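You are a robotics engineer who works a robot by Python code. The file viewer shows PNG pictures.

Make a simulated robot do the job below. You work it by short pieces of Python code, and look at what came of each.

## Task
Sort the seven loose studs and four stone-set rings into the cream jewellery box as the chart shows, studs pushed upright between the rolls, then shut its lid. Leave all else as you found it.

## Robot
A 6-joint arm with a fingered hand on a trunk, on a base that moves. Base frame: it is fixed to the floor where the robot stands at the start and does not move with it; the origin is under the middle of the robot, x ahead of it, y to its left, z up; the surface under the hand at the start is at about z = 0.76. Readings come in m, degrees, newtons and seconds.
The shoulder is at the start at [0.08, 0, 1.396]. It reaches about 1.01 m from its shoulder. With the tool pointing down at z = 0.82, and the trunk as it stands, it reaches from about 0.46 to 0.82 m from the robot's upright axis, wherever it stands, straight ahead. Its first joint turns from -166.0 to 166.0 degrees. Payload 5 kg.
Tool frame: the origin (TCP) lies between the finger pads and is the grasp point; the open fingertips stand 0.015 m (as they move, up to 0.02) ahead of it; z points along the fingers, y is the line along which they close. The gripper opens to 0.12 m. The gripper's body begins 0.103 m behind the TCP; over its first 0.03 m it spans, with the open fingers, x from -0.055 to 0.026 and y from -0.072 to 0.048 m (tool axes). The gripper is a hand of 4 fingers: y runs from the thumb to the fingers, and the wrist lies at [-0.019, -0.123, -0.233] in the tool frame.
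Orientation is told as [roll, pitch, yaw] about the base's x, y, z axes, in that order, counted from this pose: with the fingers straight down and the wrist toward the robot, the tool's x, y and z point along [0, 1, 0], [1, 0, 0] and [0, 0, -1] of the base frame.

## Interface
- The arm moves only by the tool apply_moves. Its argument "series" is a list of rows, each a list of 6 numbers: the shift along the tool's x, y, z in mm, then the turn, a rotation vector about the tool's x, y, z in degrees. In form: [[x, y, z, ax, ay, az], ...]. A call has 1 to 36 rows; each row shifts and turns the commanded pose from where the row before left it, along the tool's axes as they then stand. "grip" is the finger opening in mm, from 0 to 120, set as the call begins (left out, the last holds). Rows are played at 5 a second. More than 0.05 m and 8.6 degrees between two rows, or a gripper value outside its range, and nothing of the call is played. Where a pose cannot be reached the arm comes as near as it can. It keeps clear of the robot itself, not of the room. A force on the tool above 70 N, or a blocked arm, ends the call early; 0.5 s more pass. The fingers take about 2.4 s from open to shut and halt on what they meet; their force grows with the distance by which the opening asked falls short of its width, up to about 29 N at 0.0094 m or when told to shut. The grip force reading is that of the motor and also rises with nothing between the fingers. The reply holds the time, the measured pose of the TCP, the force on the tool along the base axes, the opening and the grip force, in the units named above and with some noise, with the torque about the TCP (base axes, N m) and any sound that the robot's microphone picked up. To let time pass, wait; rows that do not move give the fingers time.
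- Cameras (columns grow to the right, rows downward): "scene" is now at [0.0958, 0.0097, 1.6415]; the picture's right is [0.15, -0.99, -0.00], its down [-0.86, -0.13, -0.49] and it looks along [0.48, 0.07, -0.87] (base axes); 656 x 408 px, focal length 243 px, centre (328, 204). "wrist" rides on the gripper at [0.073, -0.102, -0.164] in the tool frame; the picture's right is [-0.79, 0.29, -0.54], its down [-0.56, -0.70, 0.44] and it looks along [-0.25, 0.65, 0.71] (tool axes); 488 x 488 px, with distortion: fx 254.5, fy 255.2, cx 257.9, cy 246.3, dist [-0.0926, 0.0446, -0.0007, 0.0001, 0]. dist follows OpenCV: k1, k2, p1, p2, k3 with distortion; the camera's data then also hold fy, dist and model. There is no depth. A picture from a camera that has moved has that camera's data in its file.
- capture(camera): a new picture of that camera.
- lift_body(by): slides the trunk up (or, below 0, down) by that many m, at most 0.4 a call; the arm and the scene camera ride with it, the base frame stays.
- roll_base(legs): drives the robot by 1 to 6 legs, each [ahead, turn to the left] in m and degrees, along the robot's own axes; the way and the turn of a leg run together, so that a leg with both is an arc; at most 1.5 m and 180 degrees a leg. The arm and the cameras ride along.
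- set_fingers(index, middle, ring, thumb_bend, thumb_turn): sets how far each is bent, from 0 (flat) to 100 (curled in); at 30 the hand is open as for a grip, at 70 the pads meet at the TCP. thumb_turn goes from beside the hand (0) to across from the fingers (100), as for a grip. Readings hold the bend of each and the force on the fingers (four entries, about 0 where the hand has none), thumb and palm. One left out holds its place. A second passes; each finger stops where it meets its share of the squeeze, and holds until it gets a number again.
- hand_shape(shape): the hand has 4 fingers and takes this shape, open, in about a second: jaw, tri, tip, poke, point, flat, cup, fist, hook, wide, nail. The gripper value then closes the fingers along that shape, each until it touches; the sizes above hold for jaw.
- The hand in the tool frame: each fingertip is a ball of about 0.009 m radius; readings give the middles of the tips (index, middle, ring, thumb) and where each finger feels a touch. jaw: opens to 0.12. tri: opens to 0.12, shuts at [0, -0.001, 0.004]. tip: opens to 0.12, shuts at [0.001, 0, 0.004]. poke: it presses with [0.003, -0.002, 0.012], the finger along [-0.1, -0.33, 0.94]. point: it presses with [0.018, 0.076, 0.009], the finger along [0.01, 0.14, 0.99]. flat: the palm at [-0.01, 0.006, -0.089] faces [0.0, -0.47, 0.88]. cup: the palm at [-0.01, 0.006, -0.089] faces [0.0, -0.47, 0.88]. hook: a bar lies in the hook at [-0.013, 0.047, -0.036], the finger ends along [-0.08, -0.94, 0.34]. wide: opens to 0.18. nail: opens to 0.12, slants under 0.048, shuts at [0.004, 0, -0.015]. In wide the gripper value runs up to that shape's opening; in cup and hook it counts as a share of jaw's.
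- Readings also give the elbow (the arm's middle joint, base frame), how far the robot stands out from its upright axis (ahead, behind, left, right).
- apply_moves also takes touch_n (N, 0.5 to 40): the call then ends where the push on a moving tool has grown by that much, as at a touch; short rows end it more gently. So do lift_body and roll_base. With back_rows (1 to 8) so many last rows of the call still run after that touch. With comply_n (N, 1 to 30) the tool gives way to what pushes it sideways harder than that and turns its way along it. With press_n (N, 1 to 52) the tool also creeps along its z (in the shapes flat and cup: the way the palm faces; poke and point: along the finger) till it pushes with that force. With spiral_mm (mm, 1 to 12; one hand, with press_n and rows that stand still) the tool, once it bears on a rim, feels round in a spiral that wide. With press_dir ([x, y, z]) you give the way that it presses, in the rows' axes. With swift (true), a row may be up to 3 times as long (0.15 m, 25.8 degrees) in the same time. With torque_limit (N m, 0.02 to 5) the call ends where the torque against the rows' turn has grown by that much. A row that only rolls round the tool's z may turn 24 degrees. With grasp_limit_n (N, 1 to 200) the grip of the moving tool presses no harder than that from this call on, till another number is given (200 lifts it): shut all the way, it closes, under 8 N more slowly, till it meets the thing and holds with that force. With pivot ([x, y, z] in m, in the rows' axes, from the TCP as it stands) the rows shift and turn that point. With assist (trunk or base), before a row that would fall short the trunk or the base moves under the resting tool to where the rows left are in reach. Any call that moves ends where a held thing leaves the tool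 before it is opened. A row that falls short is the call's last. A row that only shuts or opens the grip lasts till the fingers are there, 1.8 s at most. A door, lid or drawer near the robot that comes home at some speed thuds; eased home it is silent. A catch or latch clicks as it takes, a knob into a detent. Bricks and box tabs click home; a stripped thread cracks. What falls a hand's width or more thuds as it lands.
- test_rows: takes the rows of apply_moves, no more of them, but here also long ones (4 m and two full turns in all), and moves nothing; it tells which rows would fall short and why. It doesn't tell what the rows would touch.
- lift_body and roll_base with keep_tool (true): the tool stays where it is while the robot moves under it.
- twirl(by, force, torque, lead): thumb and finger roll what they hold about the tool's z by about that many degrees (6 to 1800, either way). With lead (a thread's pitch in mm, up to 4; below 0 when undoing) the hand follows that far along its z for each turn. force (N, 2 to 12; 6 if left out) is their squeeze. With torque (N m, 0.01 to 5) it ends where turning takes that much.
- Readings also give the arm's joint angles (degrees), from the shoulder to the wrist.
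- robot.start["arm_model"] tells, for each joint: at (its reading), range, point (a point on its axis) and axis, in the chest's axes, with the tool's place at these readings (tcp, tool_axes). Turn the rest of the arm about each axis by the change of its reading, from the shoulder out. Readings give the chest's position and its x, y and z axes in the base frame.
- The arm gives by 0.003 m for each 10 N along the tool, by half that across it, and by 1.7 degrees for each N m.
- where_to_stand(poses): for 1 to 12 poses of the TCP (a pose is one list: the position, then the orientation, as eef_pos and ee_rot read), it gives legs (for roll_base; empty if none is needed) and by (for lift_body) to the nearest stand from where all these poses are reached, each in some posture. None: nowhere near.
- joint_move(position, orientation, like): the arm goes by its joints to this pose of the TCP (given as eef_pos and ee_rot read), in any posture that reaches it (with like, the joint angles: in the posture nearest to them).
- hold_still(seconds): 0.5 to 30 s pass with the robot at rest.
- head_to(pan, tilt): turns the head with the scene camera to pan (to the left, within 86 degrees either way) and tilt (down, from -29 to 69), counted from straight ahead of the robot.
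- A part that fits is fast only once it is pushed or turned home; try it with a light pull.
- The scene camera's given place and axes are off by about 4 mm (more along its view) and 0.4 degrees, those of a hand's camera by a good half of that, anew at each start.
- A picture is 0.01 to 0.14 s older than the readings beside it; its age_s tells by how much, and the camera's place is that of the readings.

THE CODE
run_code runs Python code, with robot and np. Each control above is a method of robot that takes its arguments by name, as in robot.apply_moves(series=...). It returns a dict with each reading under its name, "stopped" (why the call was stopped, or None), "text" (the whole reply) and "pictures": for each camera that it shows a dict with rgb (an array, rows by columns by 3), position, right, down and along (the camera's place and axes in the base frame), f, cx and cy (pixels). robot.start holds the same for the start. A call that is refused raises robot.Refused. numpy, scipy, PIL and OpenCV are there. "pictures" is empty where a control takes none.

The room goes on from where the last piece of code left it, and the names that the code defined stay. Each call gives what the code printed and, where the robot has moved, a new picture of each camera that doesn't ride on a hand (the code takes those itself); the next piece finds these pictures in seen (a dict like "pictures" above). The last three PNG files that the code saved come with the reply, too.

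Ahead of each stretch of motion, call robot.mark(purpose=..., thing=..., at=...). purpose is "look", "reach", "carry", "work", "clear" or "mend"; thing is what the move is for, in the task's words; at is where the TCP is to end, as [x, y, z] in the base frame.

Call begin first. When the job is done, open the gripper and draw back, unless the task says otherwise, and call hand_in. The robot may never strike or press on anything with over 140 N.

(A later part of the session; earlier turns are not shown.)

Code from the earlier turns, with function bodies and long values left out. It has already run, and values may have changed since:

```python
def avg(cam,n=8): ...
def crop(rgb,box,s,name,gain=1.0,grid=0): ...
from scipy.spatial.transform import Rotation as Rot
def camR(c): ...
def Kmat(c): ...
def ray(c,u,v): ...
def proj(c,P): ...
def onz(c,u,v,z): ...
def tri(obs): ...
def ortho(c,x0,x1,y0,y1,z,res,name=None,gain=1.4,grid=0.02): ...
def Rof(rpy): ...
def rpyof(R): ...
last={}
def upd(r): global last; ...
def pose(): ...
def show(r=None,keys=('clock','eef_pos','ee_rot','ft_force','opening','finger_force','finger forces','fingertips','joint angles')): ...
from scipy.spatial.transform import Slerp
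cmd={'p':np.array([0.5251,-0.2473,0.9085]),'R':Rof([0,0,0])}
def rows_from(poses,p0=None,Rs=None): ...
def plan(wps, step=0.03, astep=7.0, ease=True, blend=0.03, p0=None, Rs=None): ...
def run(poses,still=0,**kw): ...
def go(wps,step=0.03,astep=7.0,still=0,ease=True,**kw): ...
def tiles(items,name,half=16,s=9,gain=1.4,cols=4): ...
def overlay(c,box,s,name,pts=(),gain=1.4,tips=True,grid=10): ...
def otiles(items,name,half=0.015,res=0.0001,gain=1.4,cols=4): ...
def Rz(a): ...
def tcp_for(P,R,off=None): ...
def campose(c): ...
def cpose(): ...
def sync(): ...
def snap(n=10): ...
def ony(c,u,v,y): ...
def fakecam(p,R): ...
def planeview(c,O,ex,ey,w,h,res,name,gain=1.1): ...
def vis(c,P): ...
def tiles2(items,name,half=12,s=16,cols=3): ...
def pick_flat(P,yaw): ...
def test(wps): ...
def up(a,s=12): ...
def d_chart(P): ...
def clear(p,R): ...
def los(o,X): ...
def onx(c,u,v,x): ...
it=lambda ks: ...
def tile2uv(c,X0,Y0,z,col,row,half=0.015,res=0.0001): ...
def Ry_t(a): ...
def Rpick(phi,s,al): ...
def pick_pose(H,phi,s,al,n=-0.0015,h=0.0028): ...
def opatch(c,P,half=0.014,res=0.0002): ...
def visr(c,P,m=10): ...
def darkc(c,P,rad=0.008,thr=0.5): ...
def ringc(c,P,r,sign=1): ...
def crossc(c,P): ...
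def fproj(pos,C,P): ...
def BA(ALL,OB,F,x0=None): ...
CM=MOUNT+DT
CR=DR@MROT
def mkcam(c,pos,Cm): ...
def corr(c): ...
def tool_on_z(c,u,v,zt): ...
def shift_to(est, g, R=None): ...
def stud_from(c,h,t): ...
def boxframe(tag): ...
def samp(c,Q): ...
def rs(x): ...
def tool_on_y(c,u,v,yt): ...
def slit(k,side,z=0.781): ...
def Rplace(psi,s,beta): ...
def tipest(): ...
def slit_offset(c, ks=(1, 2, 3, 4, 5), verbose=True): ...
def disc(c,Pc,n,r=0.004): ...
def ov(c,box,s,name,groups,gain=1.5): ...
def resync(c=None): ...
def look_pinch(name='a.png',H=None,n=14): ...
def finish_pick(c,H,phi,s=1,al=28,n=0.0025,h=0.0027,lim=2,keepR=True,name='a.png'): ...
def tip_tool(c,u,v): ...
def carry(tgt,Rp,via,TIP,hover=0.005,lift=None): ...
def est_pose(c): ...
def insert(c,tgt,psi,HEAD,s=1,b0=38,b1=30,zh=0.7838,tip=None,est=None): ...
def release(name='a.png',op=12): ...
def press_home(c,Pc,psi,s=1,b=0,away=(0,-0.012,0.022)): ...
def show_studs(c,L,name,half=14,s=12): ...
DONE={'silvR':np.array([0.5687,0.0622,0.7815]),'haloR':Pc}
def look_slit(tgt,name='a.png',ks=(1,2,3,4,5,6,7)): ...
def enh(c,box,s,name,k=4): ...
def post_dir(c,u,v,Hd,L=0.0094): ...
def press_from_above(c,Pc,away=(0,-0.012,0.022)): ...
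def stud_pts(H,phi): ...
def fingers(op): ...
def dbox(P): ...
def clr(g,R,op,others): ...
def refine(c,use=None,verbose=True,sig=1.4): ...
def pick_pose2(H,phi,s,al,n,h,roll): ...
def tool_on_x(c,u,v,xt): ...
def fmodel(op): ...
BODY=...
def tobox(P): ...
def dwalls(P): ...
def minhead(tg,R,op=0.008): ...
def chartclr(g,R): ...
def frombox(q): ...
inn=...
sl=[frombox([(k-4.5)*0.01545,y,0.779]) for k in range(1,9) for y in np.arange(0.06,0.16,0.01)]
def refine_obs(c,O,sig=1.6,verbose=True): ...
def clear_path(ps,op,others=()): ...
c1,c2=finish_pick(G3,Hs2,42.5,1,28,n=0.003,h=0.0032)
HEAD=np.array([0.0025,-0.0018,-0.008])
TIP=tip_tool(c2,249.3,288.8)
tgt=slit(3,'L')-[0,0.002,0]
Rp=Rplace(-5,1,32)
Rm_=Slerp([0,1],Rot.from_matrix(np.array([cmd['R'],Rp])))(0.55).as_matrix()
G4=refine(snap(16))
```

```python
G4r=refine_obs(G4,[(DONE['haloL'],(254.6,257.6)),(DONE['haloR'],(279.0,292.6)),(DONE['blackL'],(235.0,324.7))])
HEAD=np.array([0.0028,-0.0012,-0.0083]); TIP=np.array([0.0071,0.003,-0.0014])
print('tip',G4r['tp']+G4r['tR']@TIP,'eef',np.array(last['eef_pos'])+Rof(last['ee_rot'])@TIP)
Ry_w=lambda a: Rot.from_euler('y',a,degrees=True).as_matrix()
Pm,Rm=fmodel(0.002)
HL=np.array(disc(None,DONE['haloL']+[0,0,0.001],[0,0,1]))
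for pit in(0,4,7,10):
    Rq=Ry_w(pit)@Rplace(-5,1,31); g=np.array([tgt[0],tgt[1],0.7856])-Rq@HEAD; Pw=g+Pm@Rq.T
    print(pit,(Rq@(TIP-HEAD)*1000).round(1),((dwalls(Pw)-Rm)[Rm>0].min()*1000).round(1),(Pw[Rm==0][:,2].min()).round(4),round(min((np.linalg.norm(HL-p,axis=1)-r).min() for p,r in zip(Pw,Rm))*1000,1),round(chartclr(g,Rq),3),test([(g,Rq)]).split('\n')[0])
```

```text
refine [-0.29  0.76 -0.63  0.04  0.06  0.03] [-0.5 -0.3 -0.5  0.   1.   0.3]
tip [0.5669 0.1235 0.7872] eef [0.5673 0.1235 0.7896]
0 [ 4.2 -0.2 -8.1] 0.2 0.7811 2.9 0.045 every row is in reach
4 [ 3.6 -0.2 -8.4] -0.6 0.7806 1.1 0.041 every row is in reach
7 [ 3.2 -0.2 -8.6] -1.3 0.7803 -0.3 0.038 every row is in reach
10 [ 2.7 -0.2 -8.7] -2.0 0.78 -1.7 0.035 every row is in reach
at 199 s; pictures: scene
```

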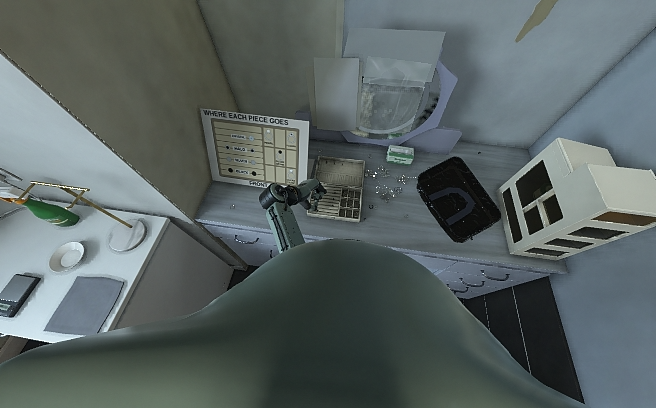

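```python
est=G4r['tp']+np.array([0.0001,0,0.0006]); off=cmd['p']-est; dR=cmd['R']@G4r['tR'].T
Rq=Ry_w(1)@Rplace(-5,1,30.5); sx=0.5677; sy=0.1232
def hp(dx,z): return (np.array([sx+dx,sy,z])-Rq@HEAD+off,dR@Rq)
r=run([hp(-0.0042,0.7935),hp(-0.0042,0.7912),hp(-0.0042,0.7892),hp(-0.004,0.7876),hp(-0.0034,0.7866),hp(-0.0026,0.7862),hp(-0.0018,0.786)],still=3)
print(r['opening'],r['finger forces'],r.get('touch'),r.get('mean force'))
G5=corr(snap(14)); print('head',G5['tp']+G5['tR']@HEAD,np.array(last['eef_pos'])+Rof(last['ee_rot'])@HEAD)
overlay(G5,(225,270,280,315),18,'a.png',tips=False,pts=[tgt+[0,y,-0.003] for y in(-0.01,0,0.01)],gain=1.7)
show_studs(G5,list(DONE.values()),'b.png',half=12,s=10)
```

```text
0.002 [1.8, 0.0, 0.0, 0.0, 1.6, 0.0] [[0.0029, 0.0026, -0.0104], None, None, [0.0037, -0.0051, -0.007]] [-0.05, 0.13, 0.13]
head [0.5653 0.1219 0.7875] [0.5648 0.1233 0.7868]
Traceback (most recent call last):
  File "code128", line 8, in <module>
    show_studs(G5,list(DONE.values()),'b.png',half=12,s=10)
    ~~~~~~~~~~^^^^^^^^^^^^^^^^^^^^^^^^^^^^^^^^^^^^^^^^^^^^^
  File "code73", line 19, in show_studs
    Image.fromarray(np.hstack(T)).save(name)
                    ~~~~~~~~~^^^
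ValueError: need at least one array to concatenate
at 201 s; pictures: scene, a.png
```

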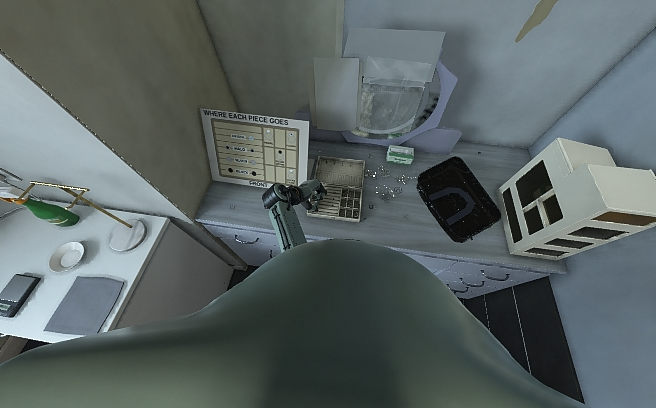

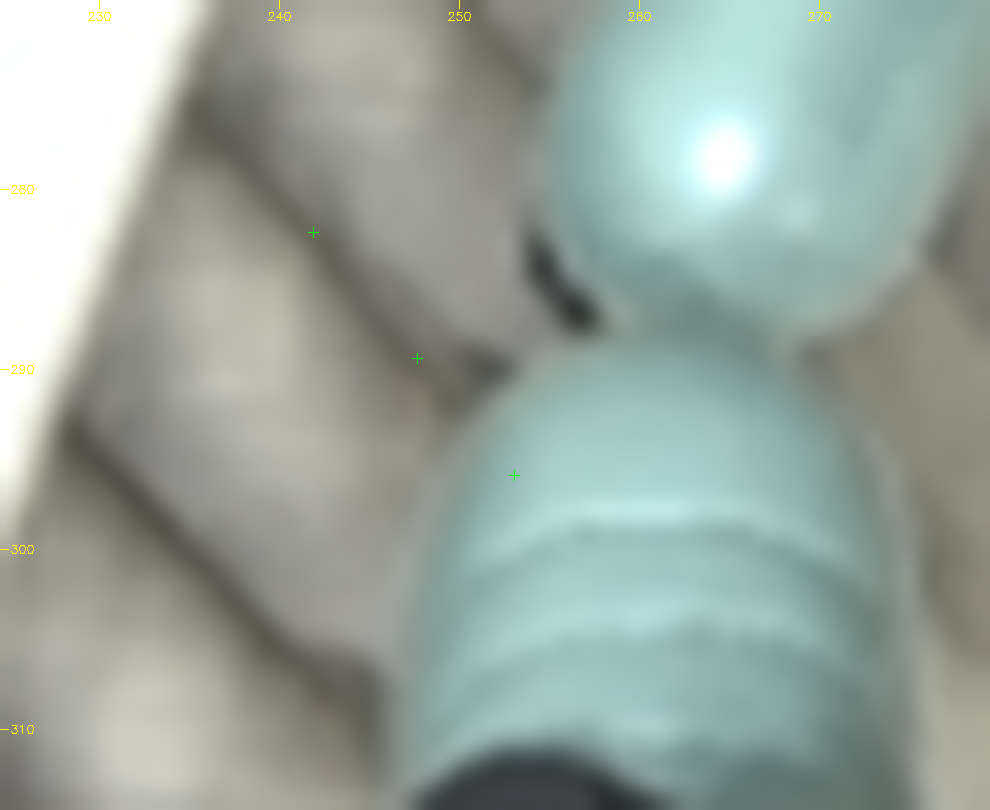

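```python
robot.mark(purpose='work',thing='silver stud',at=[float(v) for v in cmd['p']+[0.002,0,-0.0016]])
p=cmd['p'].copy(); Rc=cmd['R']
r=run([(p+[0.0005,0,-0.0007],Rc),(p+[0.0012,0,-0.0012],Rc),(p+[0.002,0,-0.0016],Rc)],still=3)
print(r['opening'],r['finger forces'],r.get('touch'),r.get('mean force'))
G6=corr(snap(14)); print('head',G6['tp']+G6['tR']@HEAD,np.array(last['eef_pos'])+Rof(last['ee_rot'])@HEAD)
overlay(G6,(225,270,280,315),18,'a.png',tips=False,pts=[tgt+[0,y,-0.003] for y in(-0.01,0,0.01)],gain=1.7)
```

```text
0.0018 [3.8, 0.1, 0.0, 0.0, 1.1, 0.0] [[0.0086, 0.0066, -0.0082], None, None, [0.0038, -0.0037, -0.0074]] [-0.23, -0.91, 2.66]
head [0.5672 0.123  0.785 ] [0.5668 0.1228 0.7856]
at 202 s; pictures: scene, a.png
```

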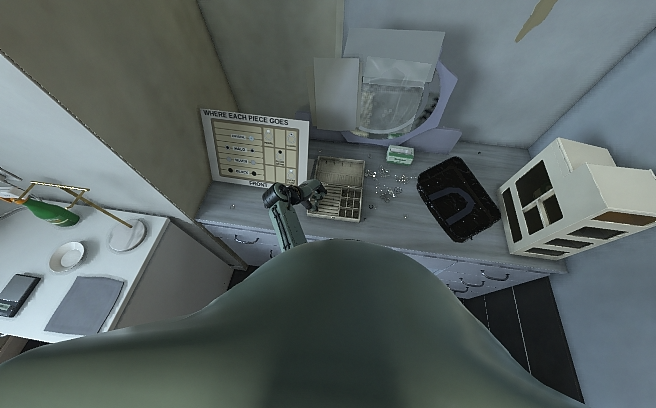

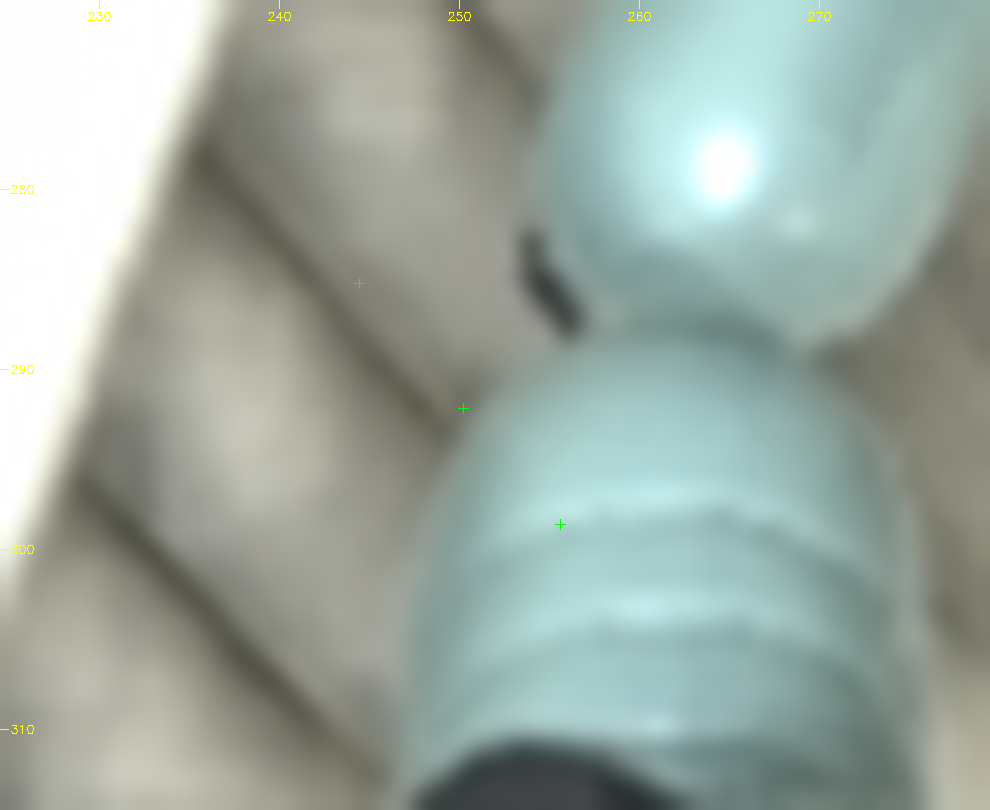

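```python
robot.mark(purpose='clear',thing='silver stud',at=[float(v) for v in cmd['p']+[0,0,0.001]])
G7=release('a.png',op=12)
```

```text
0.0123 [1.8, 0.0, 0.1, 0.0, 0.0, 0.0]
at 204 s; pictures: scene, a.png
```

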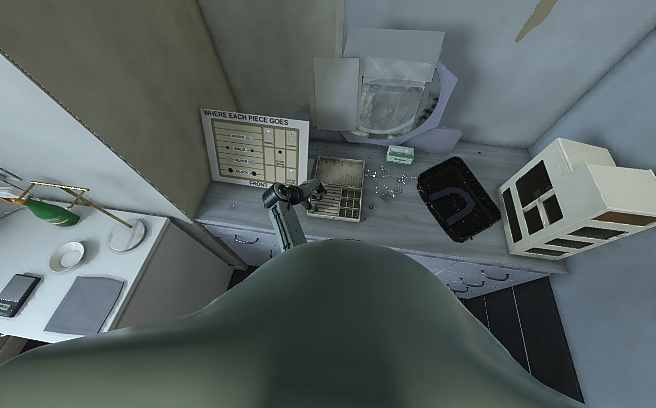

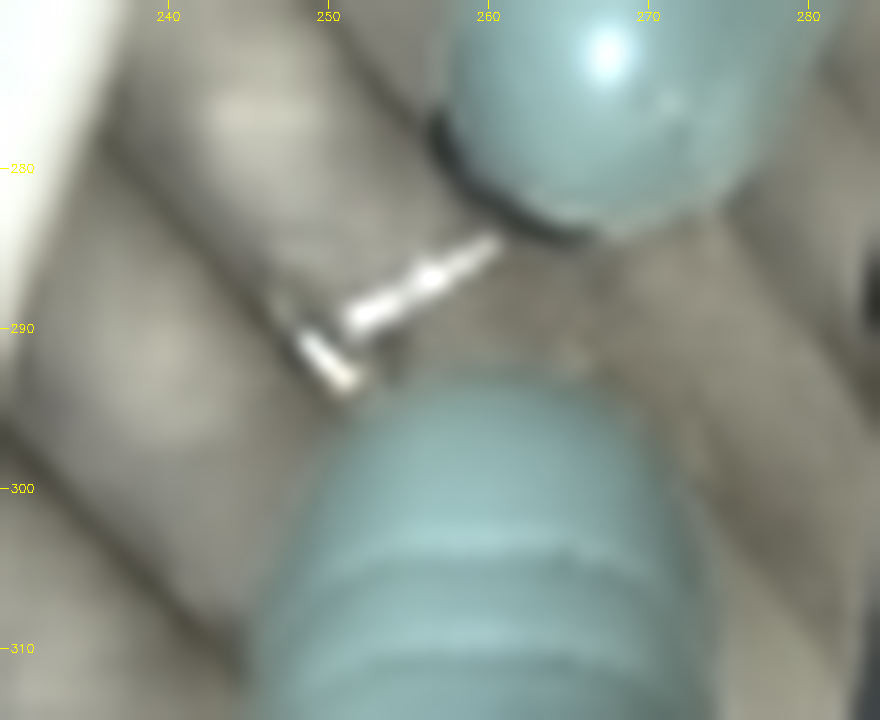

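```python
G8=corr(snap(24)); crop(G8['rgb'],(238,276,270,302),30,'a.png',1.3,5)
ov(G8,(170,190,300,350),7,'b.png',[((255,255,0),sl),((0,255,0),list(DONE.values()))],1.2)
for x in (0.5667,0.5677,0.5687): 
    Hh=onx(G8,250.0,291.0,x); print(Hh,[(p.round(4),(d).round(2)) for p,d in [(lambda T:(T,(T-Hh)/np.linalg.norm(T-Hh)))(ony(G8,260.8,284.6,Hh[1]))]],np.linalg.norm(ony(G8,260.8,284.6,Hh[1])-Hh))
print(last['touch'],last['finger forces'],last['ft_force'])
```

```text
[0.5667 0.1261 0.7796] [(array([0.5726, 0.1261, 0.7876]), array([0.59, 0.  , 0.8 ]))] 0.009862280859991366
[0.5677 0.1245 0.7784] [(array([0.5736, 0.1245, 0.7865]), array([0.59, 0.  , 0.8 ]))] 0.009972402447844853
[0.5687 0.1229 0.7773] [(array([0.5747, 0.1229, 0.7854]), array([0.59, 0.  , 0.8 ]))] 0.010082524035698431
[[0.0098, 0.0091, -0.0066], None, None, None] [1.8, 0.0, 0.1, 0.0, 0.0, 0.0] [0.1, -0.2, 2.2]
at 204 s; pictures: a.png, b.png
```

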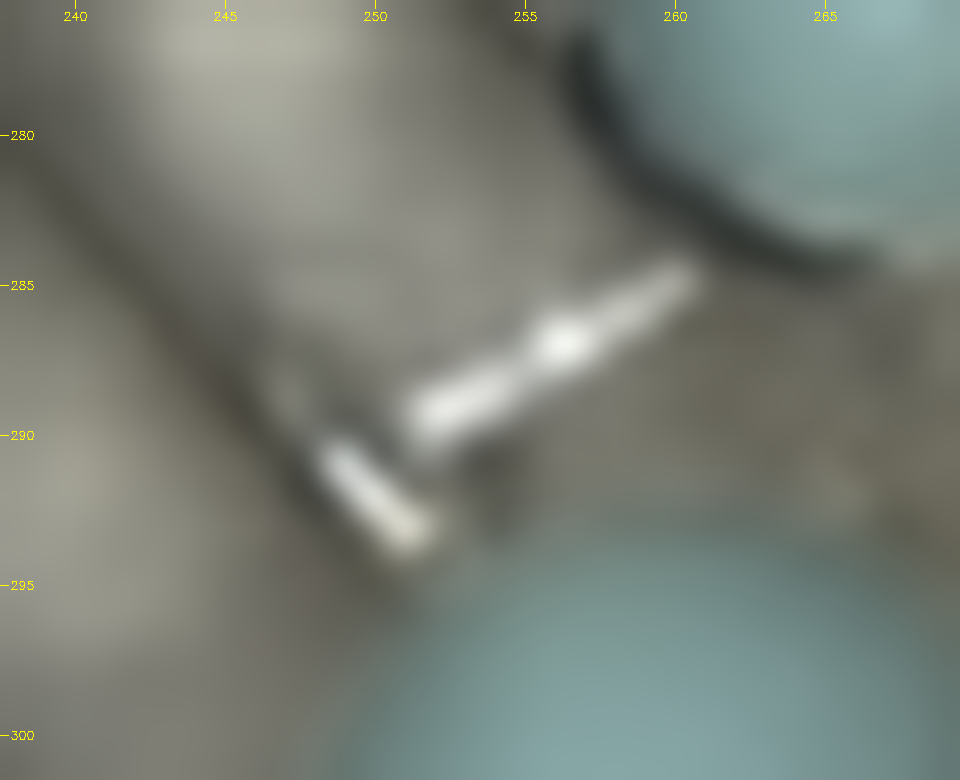

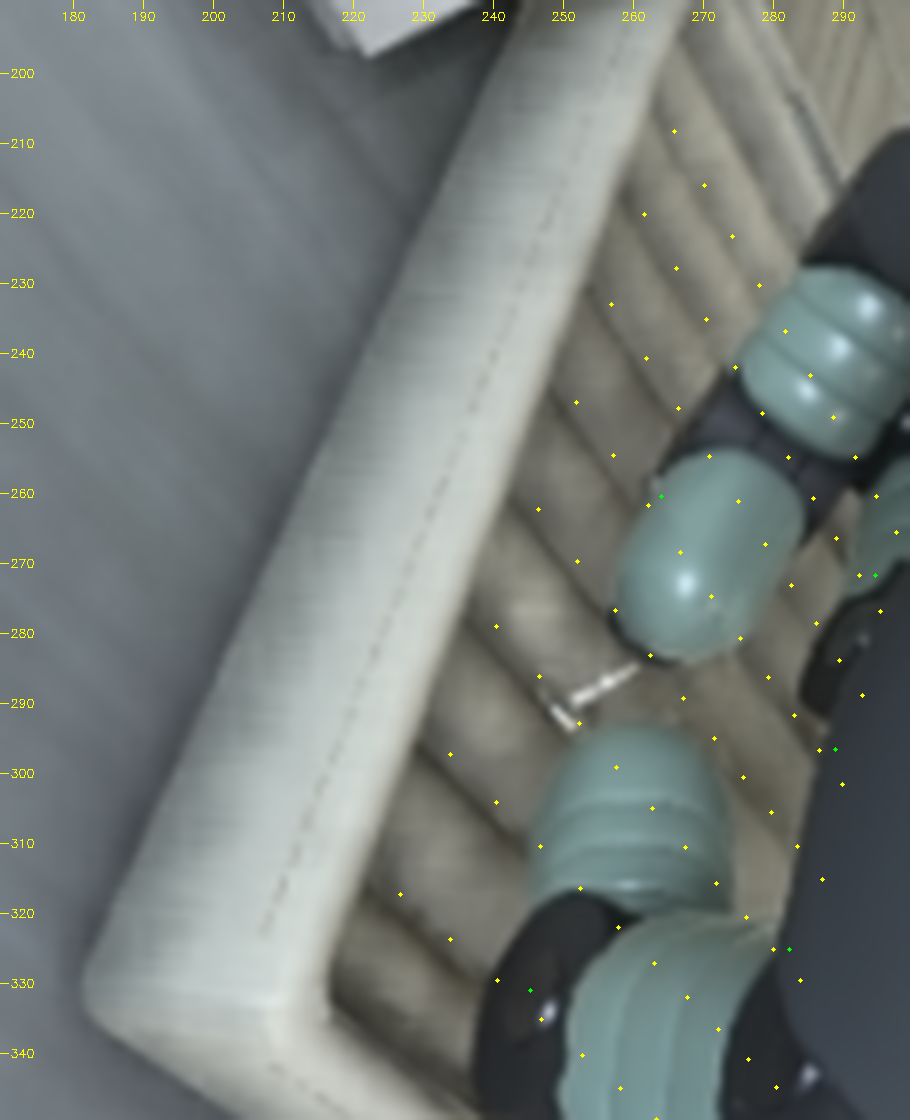

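```python
def droll(P):
    q=tobox(P); k=np.clip(np.round(q[:,0]/0.01545),-4,4); return np.hypot(q[:,0]-k*0.01545,q[:,2]-0.7733)-0.0077
def dwall2(P):
    q=tobox(P); D=[]
    for lo,hi in(([-0.0765,-0.048,0.76],[-0.0705,0.167,0.789]),([-0.0765,0.1615,0.76],[0.0765,0.167,0.789]),([0.0705,-0.048,0.76],[0.0765,0.167,0.789]),([-0.0765,-0.048,0.76],[0.0765,-0.042,0.789])):
        D.append(np.linalg.norm(q-np.clip(q,lo,hi),axis=1))
    return np.min(D,0)
PAD=np.array([0.0045,-0.0025,-0.0156])
Ptip=np.array([0.5710,0.127,0.7898])
Rx_t=lambda a: Rot.from_euler('x',a,degrees=True).as_matrix()
BL=np.array(disc(None,DONE['blackL']+[0,0,0.001],[0,0,1]))
for psi in(-90,-70,-55,-40,55,70,90):
    L=[]
    for pit in(-8,0,8):
        R=Rof([0,0,psi])@Rx_t(pit); g=Ptip-R@PAD; Pm,Rm=fmodel(0.006); Pw=g+Pm@R.T
        L.append((pit,round(float((dwall2(Pw)-Rm).min()*1000),1),round(float((droll(Pw)-Rm).min()*1000),1)))
    print(psi,L,round(chartclr(g,R),3),test([(g,R)]).split('\n')[0][:60])
```

```text
-90 [(-8, -6.3, -1.3), (0, -2.9, -0.5), (8, 0.3, -2.3)] 0.062 every row is in reach
-70 [(-8, -6.2, -0.8), (0, -2.4, -0.8), (8, 1.2, -2.9)] 0.071 every row is in reach
-55 [(-8, -5.5, -1.0), (0, -1.1, -0.4), (8, 2.7, -2.2)] 0.074 every row is in reach
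-40 [(-8, -4.0, -0.9), (0, 1.2, -0.5), (8, 5.5, -1.5)] 0.074 every row is in reach
55 [(-8, 0.5, -1.2), (0, -3.3, -0.5), (8, -7.4, -2.4)] 0.033 every row is in reach
70 [(-8, -1.1, -1.4), (0, -4.5, -0.8), (8, -8.3, -2.9)] 0.042 every row is in reach
90 [(-8, -1.8, -0.9), (0, -5.2, -0.3), (8, -8.6, -2.1)] 0.043 every row is in reach
at 204 s; pictures: scene
```

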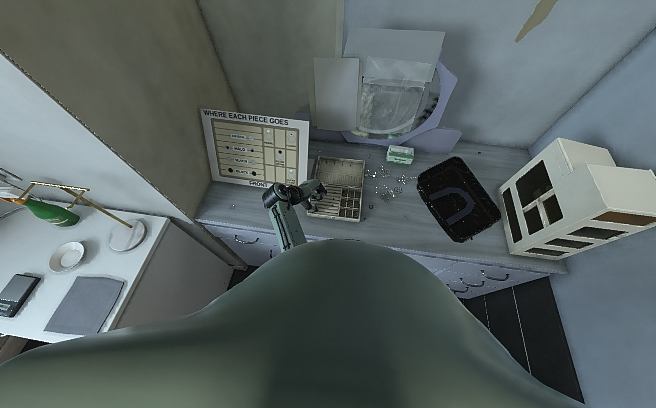

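```python
for psi in(-70,-60,-50):
    for al in(15,25):
        L=[]
        for pit in(0,3,6):
            R=Rof([0,0,psi])@Rx_t(pit)@Ry_t(al); g=Ptip-R@PAD; Pm,Rm=fmodel(0.006); Pw=g+Pm@R.T
            L.append((pit,round(float((dwall2(Pw)-Rm).min()*1000),1),round(float((droll(Pw)-Rm).min()*1000),1)))
        print(psi,al,L)
RM=Rof([0,0,-55])@Rx_t(2)@Ry_t(22); gM=Ptip-RM@PAD
hov=gM+[0,0,0.011]-0.009*np.array([np.cos(np.radians(35)),np.sin(np.radians(35)),0])
print(test([(cmd['p']+[0,0,0.014],cmd['R']),(hov,RM)]))
cf=mkcam(G8,hov+RM@CM,RM@CR); print(proj(cf,[[0.5655,0.128,0.780],[0.5712,0.128,0.788]]))
```

```text
-70 15 [(0, -3.0, -0.6), (3, -1.5, -1.4), (6, -0.1, -2.2)]
-70 25 [(0, -3.6, -1.7), (3, -2.2, -2.0), (6, -0.8, -2.3)]
-60 15 [(0, -2.0, -1.3), (3, -0.5, -1.6), (6, 0.9, -1.8)]
-60 25 [(0, -2.7, -2.3), (3, -1.1, -2.7), (6, 0.4, -3.1)]
-50 15 [(0, -0.7, -1.9), (3, 0.8, -2.3), (6, 2.4, -2.6)]
-50 25 [(0, -1.4, -2.5), (3, 0.4, -3.0), (6, 2.0, -3.4)]
every row is in reach
fingertips at the last pose, as now bent (base frame): [[0.573, 0.108, 0.799], [0.536, 0.106, 0.834], [0.515, 0.094, 0.836], [0.553, 0.132, 0.801]]
[[247.9212 303.4454]
 [245.4201 293.564 ]]
at 204 s; pictures: scene
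```

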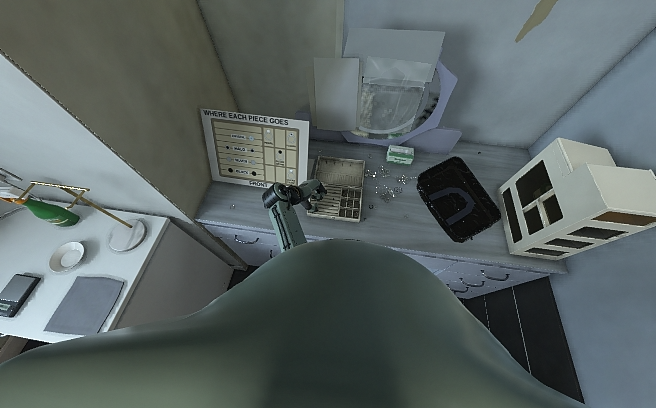

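```python
RM=Rof([0,0,-50])@Rx_t(2)@Ry_t(4); gM=Ptip-RM@PAD
hov=gM+[0,0,0.012]-0.012*np.array([np.cos(np.radians(40)),np.sin(np.radians(40)),0])
cf=mkcam(G8,hov+RM@CM,RM@CR); print(proj(cf,[[0.5655,0.128,0.780],[0.5712,0.128,0.788]]))
robot.mark(purpose='mend',thing='silver stud',at=[float(v) for v in gM])
p=cmd['p'].copy(); Rc=cmd['R']
ps=[(p+[0,0,0.004],Rc),(p+[0,0,0.010],Rc)]+plan([(hov+[0,0,0.002],RM)],step=0.01,astep=7.5,p0=p+[0,0,0.010],Rs=Rc)
Pm,Rm=fmodel(0.012)
print([round(float(min((dwall2(g+Pm@R.T)-Rm).min(),(g+Pm@R.T)[:,2].min()-0.788)*1000),1) for g,R in ps])
r=run(ps,still=3); print(r['finger forces'])
G9=corr(snap(24)); crop(G9['rgb'],(222,278,272,318),22,'a.png',1.3,5)
ov(G9,(150,150,320,380),5,'b.png',[((255,255,0),sl),((0,255,0),list(DONE.values()))],1.2)
```

```text
[[237.0674 297.8833]
 [238.2602 288.149 ]]
[-2.3, 3.7, 4.0, 4.4, 4.6, 4.9, 5.2, 5.5, 5.9, 6.3, 5.9, 5.5]
[0.0, 0.0, 0.0, 0.0, 0.0, 0.0]
at 207 s; pictures: scene, a.png, b.png
```

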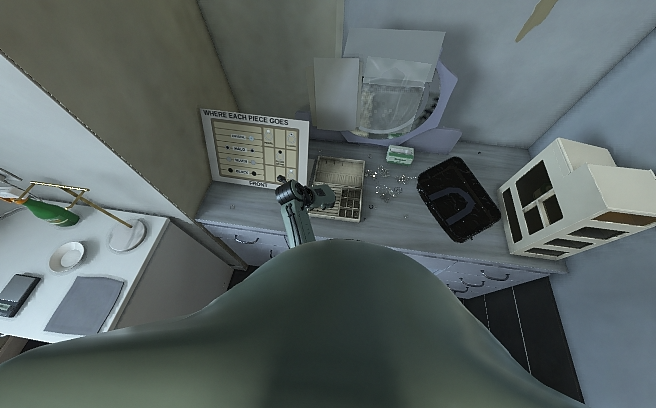

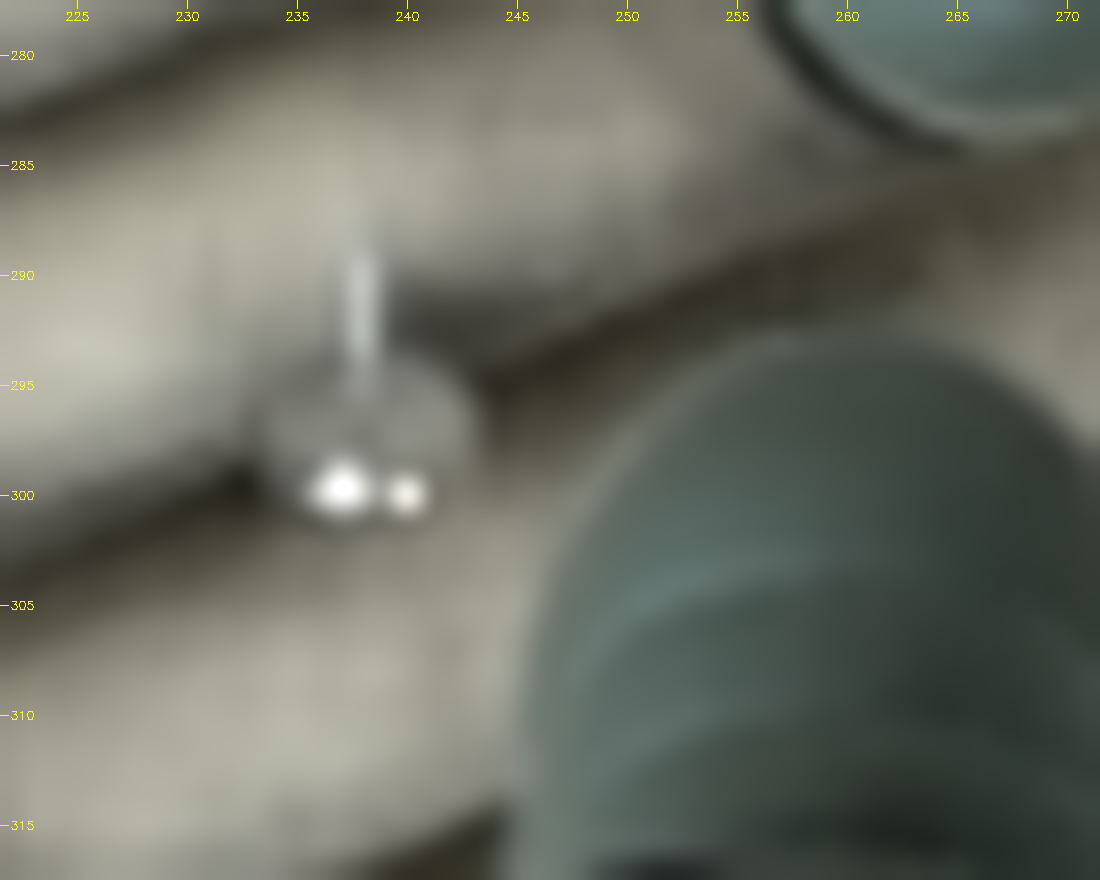

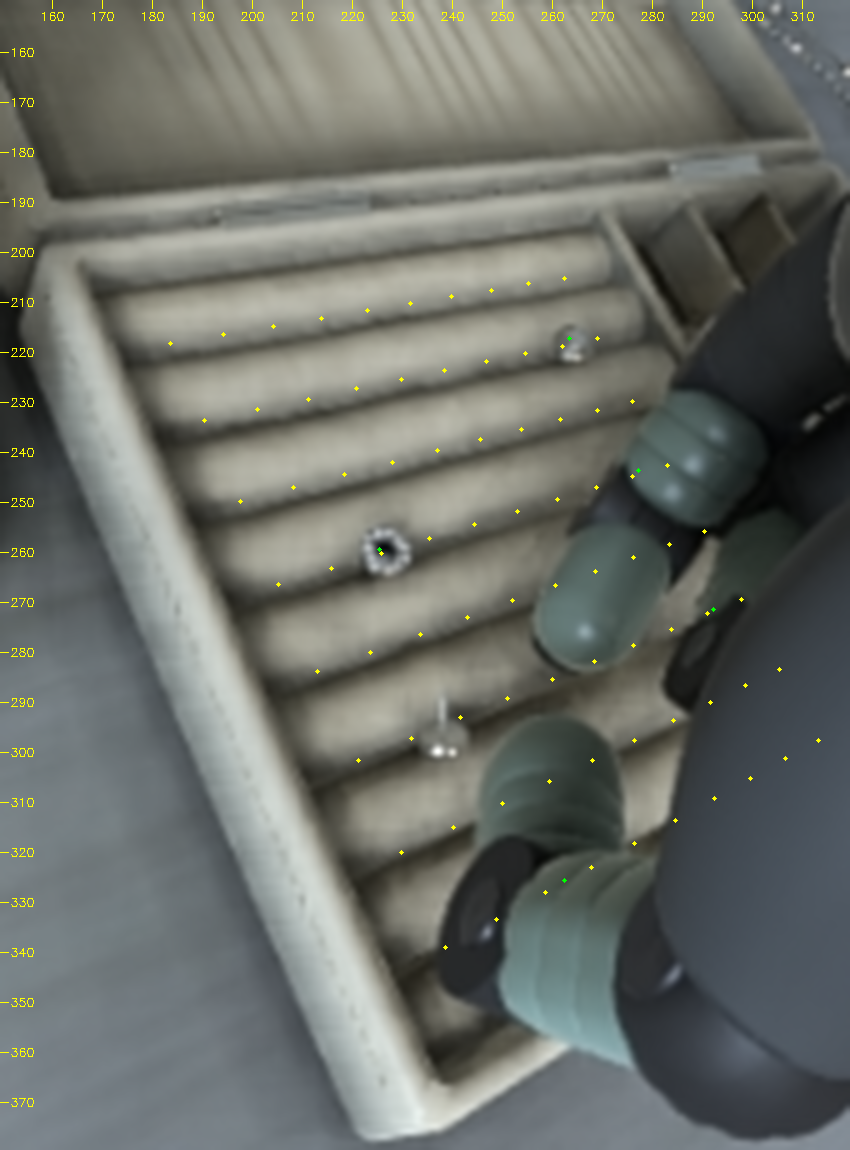

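```python
G9r=refine_obs(G9,[(DONE['haloL'],(226.2,259.3)),(DONE['crys'],(263.5,218.1))])
crop(G9['rgb'],(229,282,249,304),40,'a.png',1.0,2)
for a,b in ((G8,G9),(G8,G9r)):
    Hh,e1=tri([(a,250.0,291.0),(b,238.2,297.5)]); Tt,e2=tri([(a,260.8,284.6),(b,238.0,288.2)]); print(Hh,e1,Tt,e2,np.linalg.norm(Tt-Hh),(Tt-Hh)/np.linalg.norm(Tt-Hh))
print(G9['tp'],G9r['tp'],last['eef_pos'],cmd['p'])
```

```text
refine [ 0.21  0.94  0.65 -0.02 -0.02  0.01] [-0.2  0.3  0.2 -0.5]
[0.5653 0.1279 0.7811] [array([0.1, 0.4]), array([-0.4, -0.1])] [0.5707 0.1292 0.7895] [array([-0. , -0.1]), array([0.1, 0. ])] 0.010071223697633152 [0.536  0.1278 0.8345]
[0.5655 0.1281 0.7811] [array([0., 0.]), array([-0., -0.])] [0.5709 0.1293 0.7894] [array([-0.2, -0.5]), array([0.5, 0.2])] 0.010061320563503996 [0.5394 0.1246 0.8328]
[0.5603 0.1156 0.7857] [0.5605 0.1165 0.7864] [0.5604, 0.1158, 0.7874] [0.5605 0.1156 0.7878]
at 207 s; pictures: a.png
```

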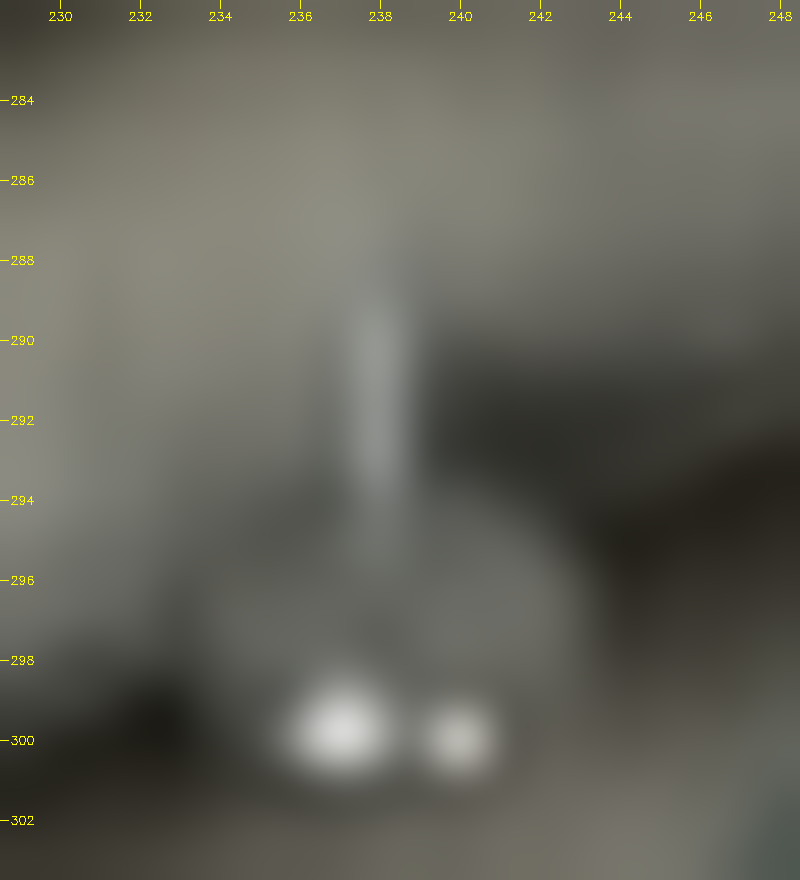

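```python
Hh=np.array([0.5655,0.1281,0.7808]); Tt=np.array([0.5709,0.1293,0.7891]); ax=(Tt-Hh)/np.linalg.norm(Tt-Hh)
Dk=np.array(disc(None,Hh+ax*0.0005,ax))
PADo=np.array([0.0043,-0.0015,-0.0153])
for psi in(-45,-55,-65):
  for pit in(2,5):
    for z in(0.7897,0.7905):
        R=Rof([0,0,psi])@Rx_t(pit); g=np.array([Tt[0]-0.0002,Tt[1],z])-R@PADo; Pm,Rm=fmodel(0.005); Pw=g+Pm@R.T
        th=g+R@np.array([0.0025,-0.0108,-0.0162])
        print(psi,pit,z,'wall',round(float((dwall2(Pw)-Rm).min()*1000),1),'roll',round(float((droll(Pw)-Rm)[Rm>0].min()*1000),1),'disc',round(float(np.linalg.norm(Dk-th,axis=1).min()*1000-9),1))
```

```text
-45 2 0.7897 wall 0.3 roll -0.2 disc 0.2
-45 2 0.7905 wall 1.0 roll 0.5 disc 0.9
-45 5 0.7897 wall 1.7 roll -0.9 disc 0.6
-45 5 0.7905 wall 2.4 roll -0.1 disc 1.3
-55 2 0.7897 wall -1.0 roll -0.7 disc 0.8
-55 2 0.7905 wall -0.2 roll 0.1 disc 1.5
-55 5 0.7897 wall 0.4 roll -1.4 disc 1.2
-55 5 0.7905 wall 1.0 roll -0.6 disc 1.9
-65 2 0.7897 wall -2.0 roll -1.0 disc 1.6
-65 2 0.7905 wall -1.2 roll -0.2 disc 2.2
-65 5 0.7897 wall -0.7 roll -1.7 disc 1.9
-65 5 0.7905 wall 0.0 roll -0.9 disc 2.6
at 207 s; pictures: none, as the robot has not moved
```

```python
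R=Rof([0,0,-48])@Rx_t(3); g=np.array([Tt[0]-0.0002,Tt[1],0.7903])-R@PADo
est=G9r['tp']+np.array([0,0,0.0003]); off=cmd['p']-est; dR=cmd['R']@G9r['tR'].T; Rc=dR@R; t=g+off
robot.mark(purpose='mend',thing='silver stud',at=[float(v) for v in g])
p=cmd['p'].copy(); Rh=Slerp([0,1],Rot.from_matrix(np.array([cmd['R'],Rc])))(0.5).as_matrix()
r=run([((p+t+[0,0,0.012])/2,Rh),(t+[0,0,0.011],Rc),(t+[0,0,0.008],Rc),(t+[0,0,0.005],Rc),(t+[0,0,0.003],Rc)],still=2,grip=6); print(r['finger forces'],r['fingertips'])
G10=corr(snap(20)); crop(G10['rgb'],(240,274,280,306),26,'a.png',1.6,5)
print(G10['tR'].T@(Tt-G10['tp']),Rof(last['ee_rot']).T@(Tt-np.array(last['eef_pos'])),proj(G10,[Tt,Hh]))
ov(G10,(200,220,300,340),8,'b.png',[((255,255,0),sl),((0,255,0),list(DONE.values())),((255,0,0),[Tt,Hh])],1.2)
```

```text
[0.0, 0.0, 0.0, 0.1, 0.0, 0.0] [[0.005, 0.0118, -0.0143], [-0.012, -0.0043, -0.0557], [-0.0328, -0.0079, -0.0652], [0.0032, -0.0148, -0.0174]]
[ 0.0064  0.0002 -0.0116] [ 0.0045  0.0005 -0.0116] [[256.7081 287.378 ]
 [254.8653 296.303 ]]
at 209 s; pictures: scene, a.png, b.png
```

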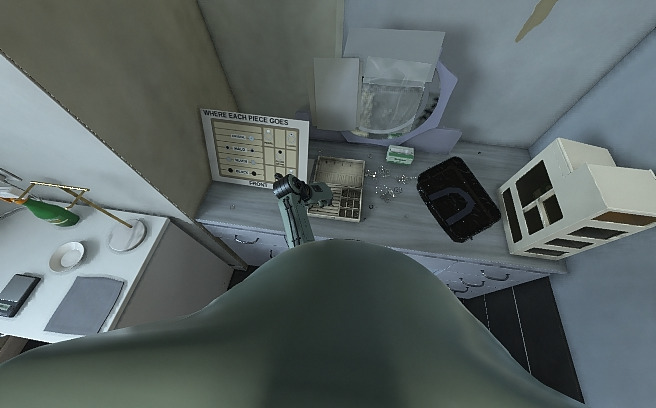

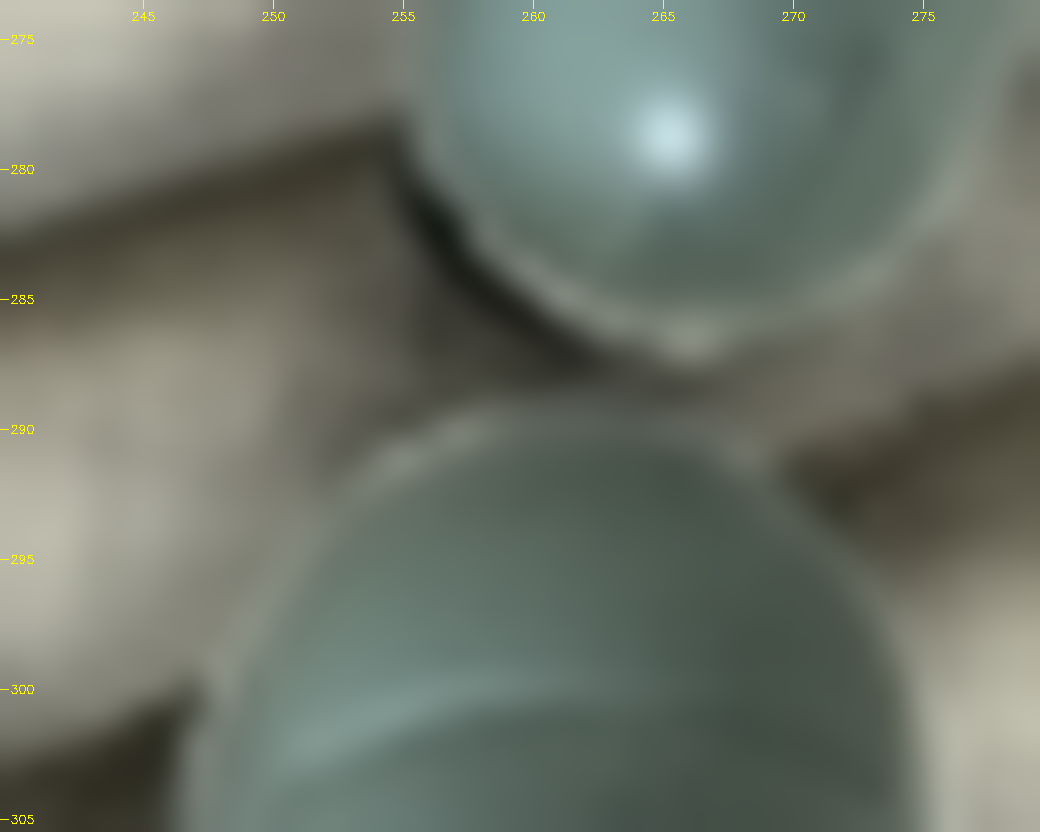

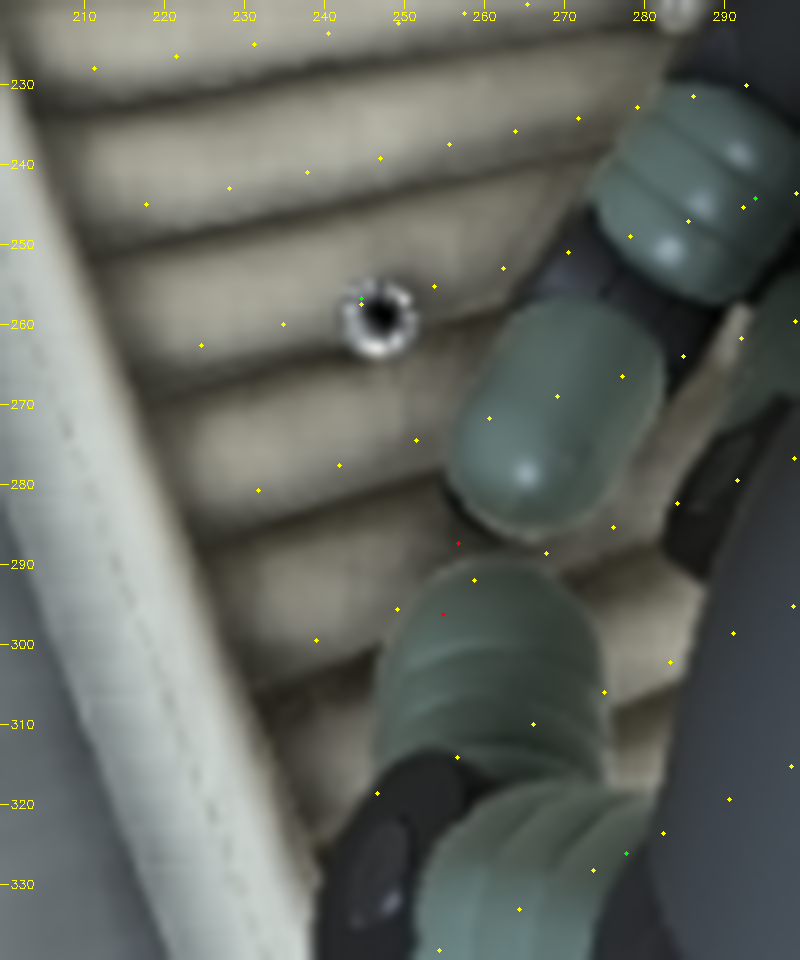

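```python
G10r=refine_obs(G10,[(DONE['haloL'],(246.9,259.1))])
tt=G10r['tR'].T@(Tt-G10r['tp']); print(tt,G10r['tp'],last['eef_pos'],cmd['p'],g)
d=g-G10r['tp']; print(d)
d[2]=-0.0032
p=cmd['p'].copy(); Rc=cmd['R']
r=run([(p+d*f,Rc) for f in(0.35,0.6,0.8,1.0)],touch_n=1.5); print(r['finger forces'],r['ft_force'],r.get('touch'),r['eef_pos'])
r=run([],still=3,grip=0,grasp_limit_n=3); print('closed',r['opening'],r['finger forces'],r.get('touch'),r['fingertips'],r.get('mean force'))
G11=corr(snap(16)); crop(G11['rgb'],(240,274,280,306),26,'a.png',1.6,5)
```

```text
refine [ 2.28  1.1  -0.17  0.01 -0.02  0.02] [-0.1 -0.1]
[ 0.0039 -0.0006 -0.0117] [0.568  0.1267 0.7774] [0.5668, 0.1271, 0.7776] [0.5679 0.125  0.7791] [0.568  0.1259 0.7749]
[-0.     -0.0008 -0.0024]
[0.0, 0.1, 0.1, 0.0, 0.1, 0.1] [0.8, -0.7, -0.5] None [0.5676, 0.1248, 0.7757]
closed 0.0 [3.0, 0.0, 0.0, 0.0, 3.3, 0.1] [[0.0046, -0.0004, -0.0119], None, None, [0.0038, -0.0021, -0.0092]] [[0.0064, 0.0052, -0.0148], [-0.0116, -0.0033, -0.0614], [-0.0324, -0.0077, -0.0707], [0.003, -0.0084, -0.0168]] [0.0, 0.09, 0.71]
at 211 s; pictures: scene, a.png
```

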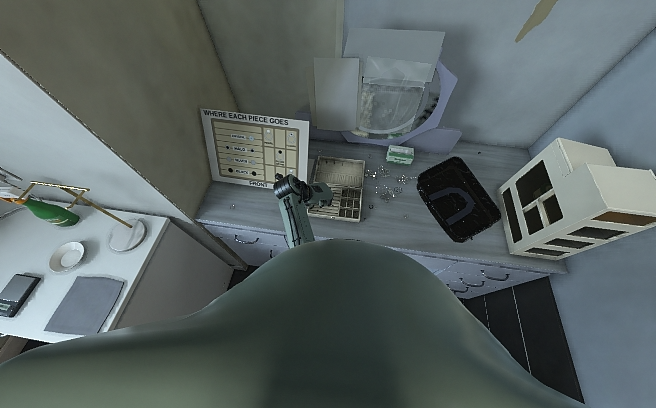

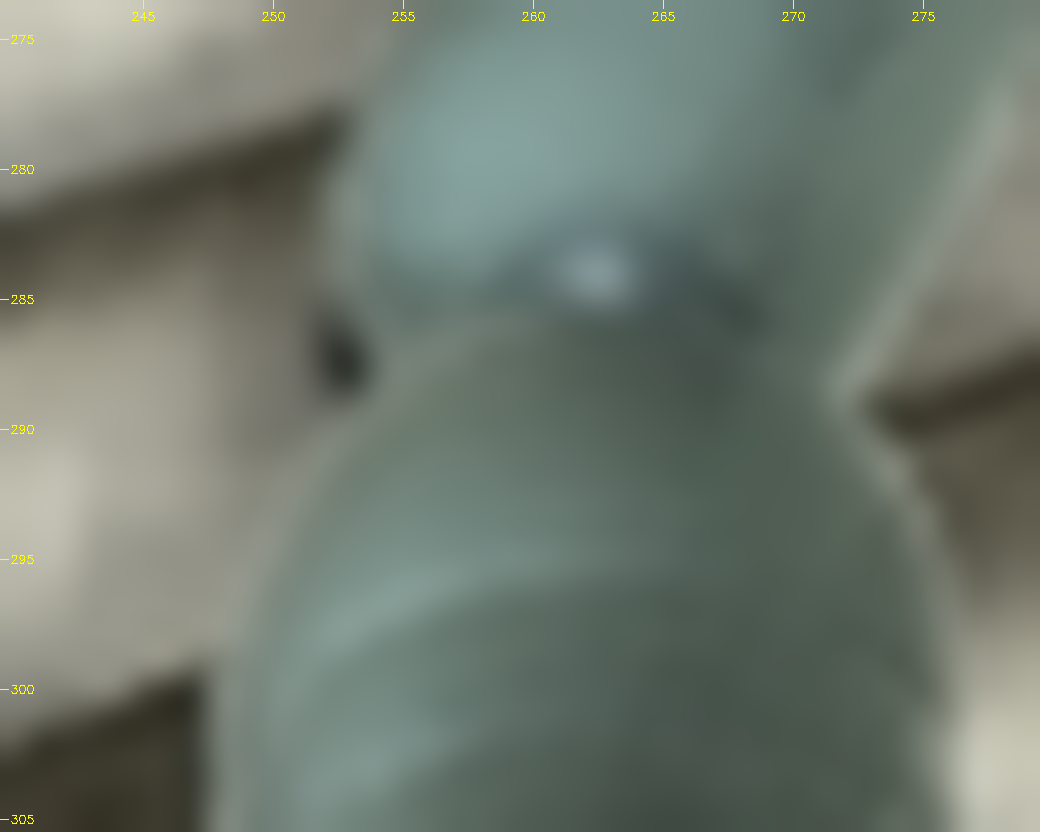

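```python
HP=np.array([-0.0005,-0.002,-0.006])
def shutpts():
    Pm,Rm=fmodel(-0.004); return Pm,Rm
for (x,y) in((0.52,0.26),(0.53,0.25)):
  for psi in(-15,0,15):
    for b in(45,52):
        R=Rplace(psi,1,b); Pm,Rm=fmodel(0.008); low=((Pm@R.T)[:,2]-Rm).min(); g=np.array([x,y,0.7605-low]); 
        print(x,y,psi,b,'low',round(low,4),'head h',round((g+R@HP)[2]-0.76,4),'chart',round(chartclr(g,R),3),'body',round(min((g+R@np.array(c))[2]-r for c,r in BODY)-0.76,3),test([(cmd['p']+[0,0,0.03],cmd['R']),(g+[0,0,0.03],R),(g,R)]).split('\n')[0][:90])
print(BODY)
```

```text
0.52 0.26 -15 45 low -0.0019 head h 0.007 chart 0.043 body 0.039 every row is in reach
0.52 0.26 -15 52 low -0.0037 head h 0.0083 chart 0.041 body 0.02 would fall short: row 3 (row 3: the arm is stretched; short by 0.004 m and 0.0 degrees; th
0.52 0.26 0 45 low -0.0019 head h 0.007 chart 0.049 body 0.039 every row is in reach
0.52 0.26 0 52 low -0.0037 head h 0.0083 chart 0.048 body 0.02 every row is in reach
0.52 0.26 15 45 low -0.0019 head h 0.007 chart 0.057 body 0.039 every row is in reach
0.52 0.26 15 52 low -0.0037 head h 0.0083 chart 0.057 body 0.02 every row is in reach
0.53 0.25 -15 45 low -0.0019 head h 0.007 chart 0.035 body 0.039 every row is in reach
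0.53 0.25 -15 52 low -0.0037 head h 0.0083 chart 0.033 body 0.02 would fall short: row 3 (row 3: the arm is stretched; short by 0.003 m and 0.0 degrees; th
0.53 0.25 0 45 low -0.0019 head h 0.007 chart 0.04 body 0.039 every row is in reach
0.53 0.25 0 52 low -0.0037 head h 0.0083 chart 0.039 body 0.02 every row is in reach
0.53 0.25 15 45 low -0.0019 head h 0.007 chart 0.048 body 0.039 every row is in reach
0.53 0.25 15 52 low -0.0037 head h 0.0083 chart 0.048 body 0.02 every row is in reach
[([-0.016, 0.02, -0.1], 0.035), ([-0.016, -0.01, -0.125], 0.042), ([-0.019, -0.05, -0.16], 0.05), ([-0.019, -0.09, -0.2], 0.055), ([-0.019, -0.123, -0.233], 0.065), ([0.073, -0.102, -0.164], 0.028), ([0.03, -0.1, -0.19], 0.02)]
at 211 s; pictures: scene
```

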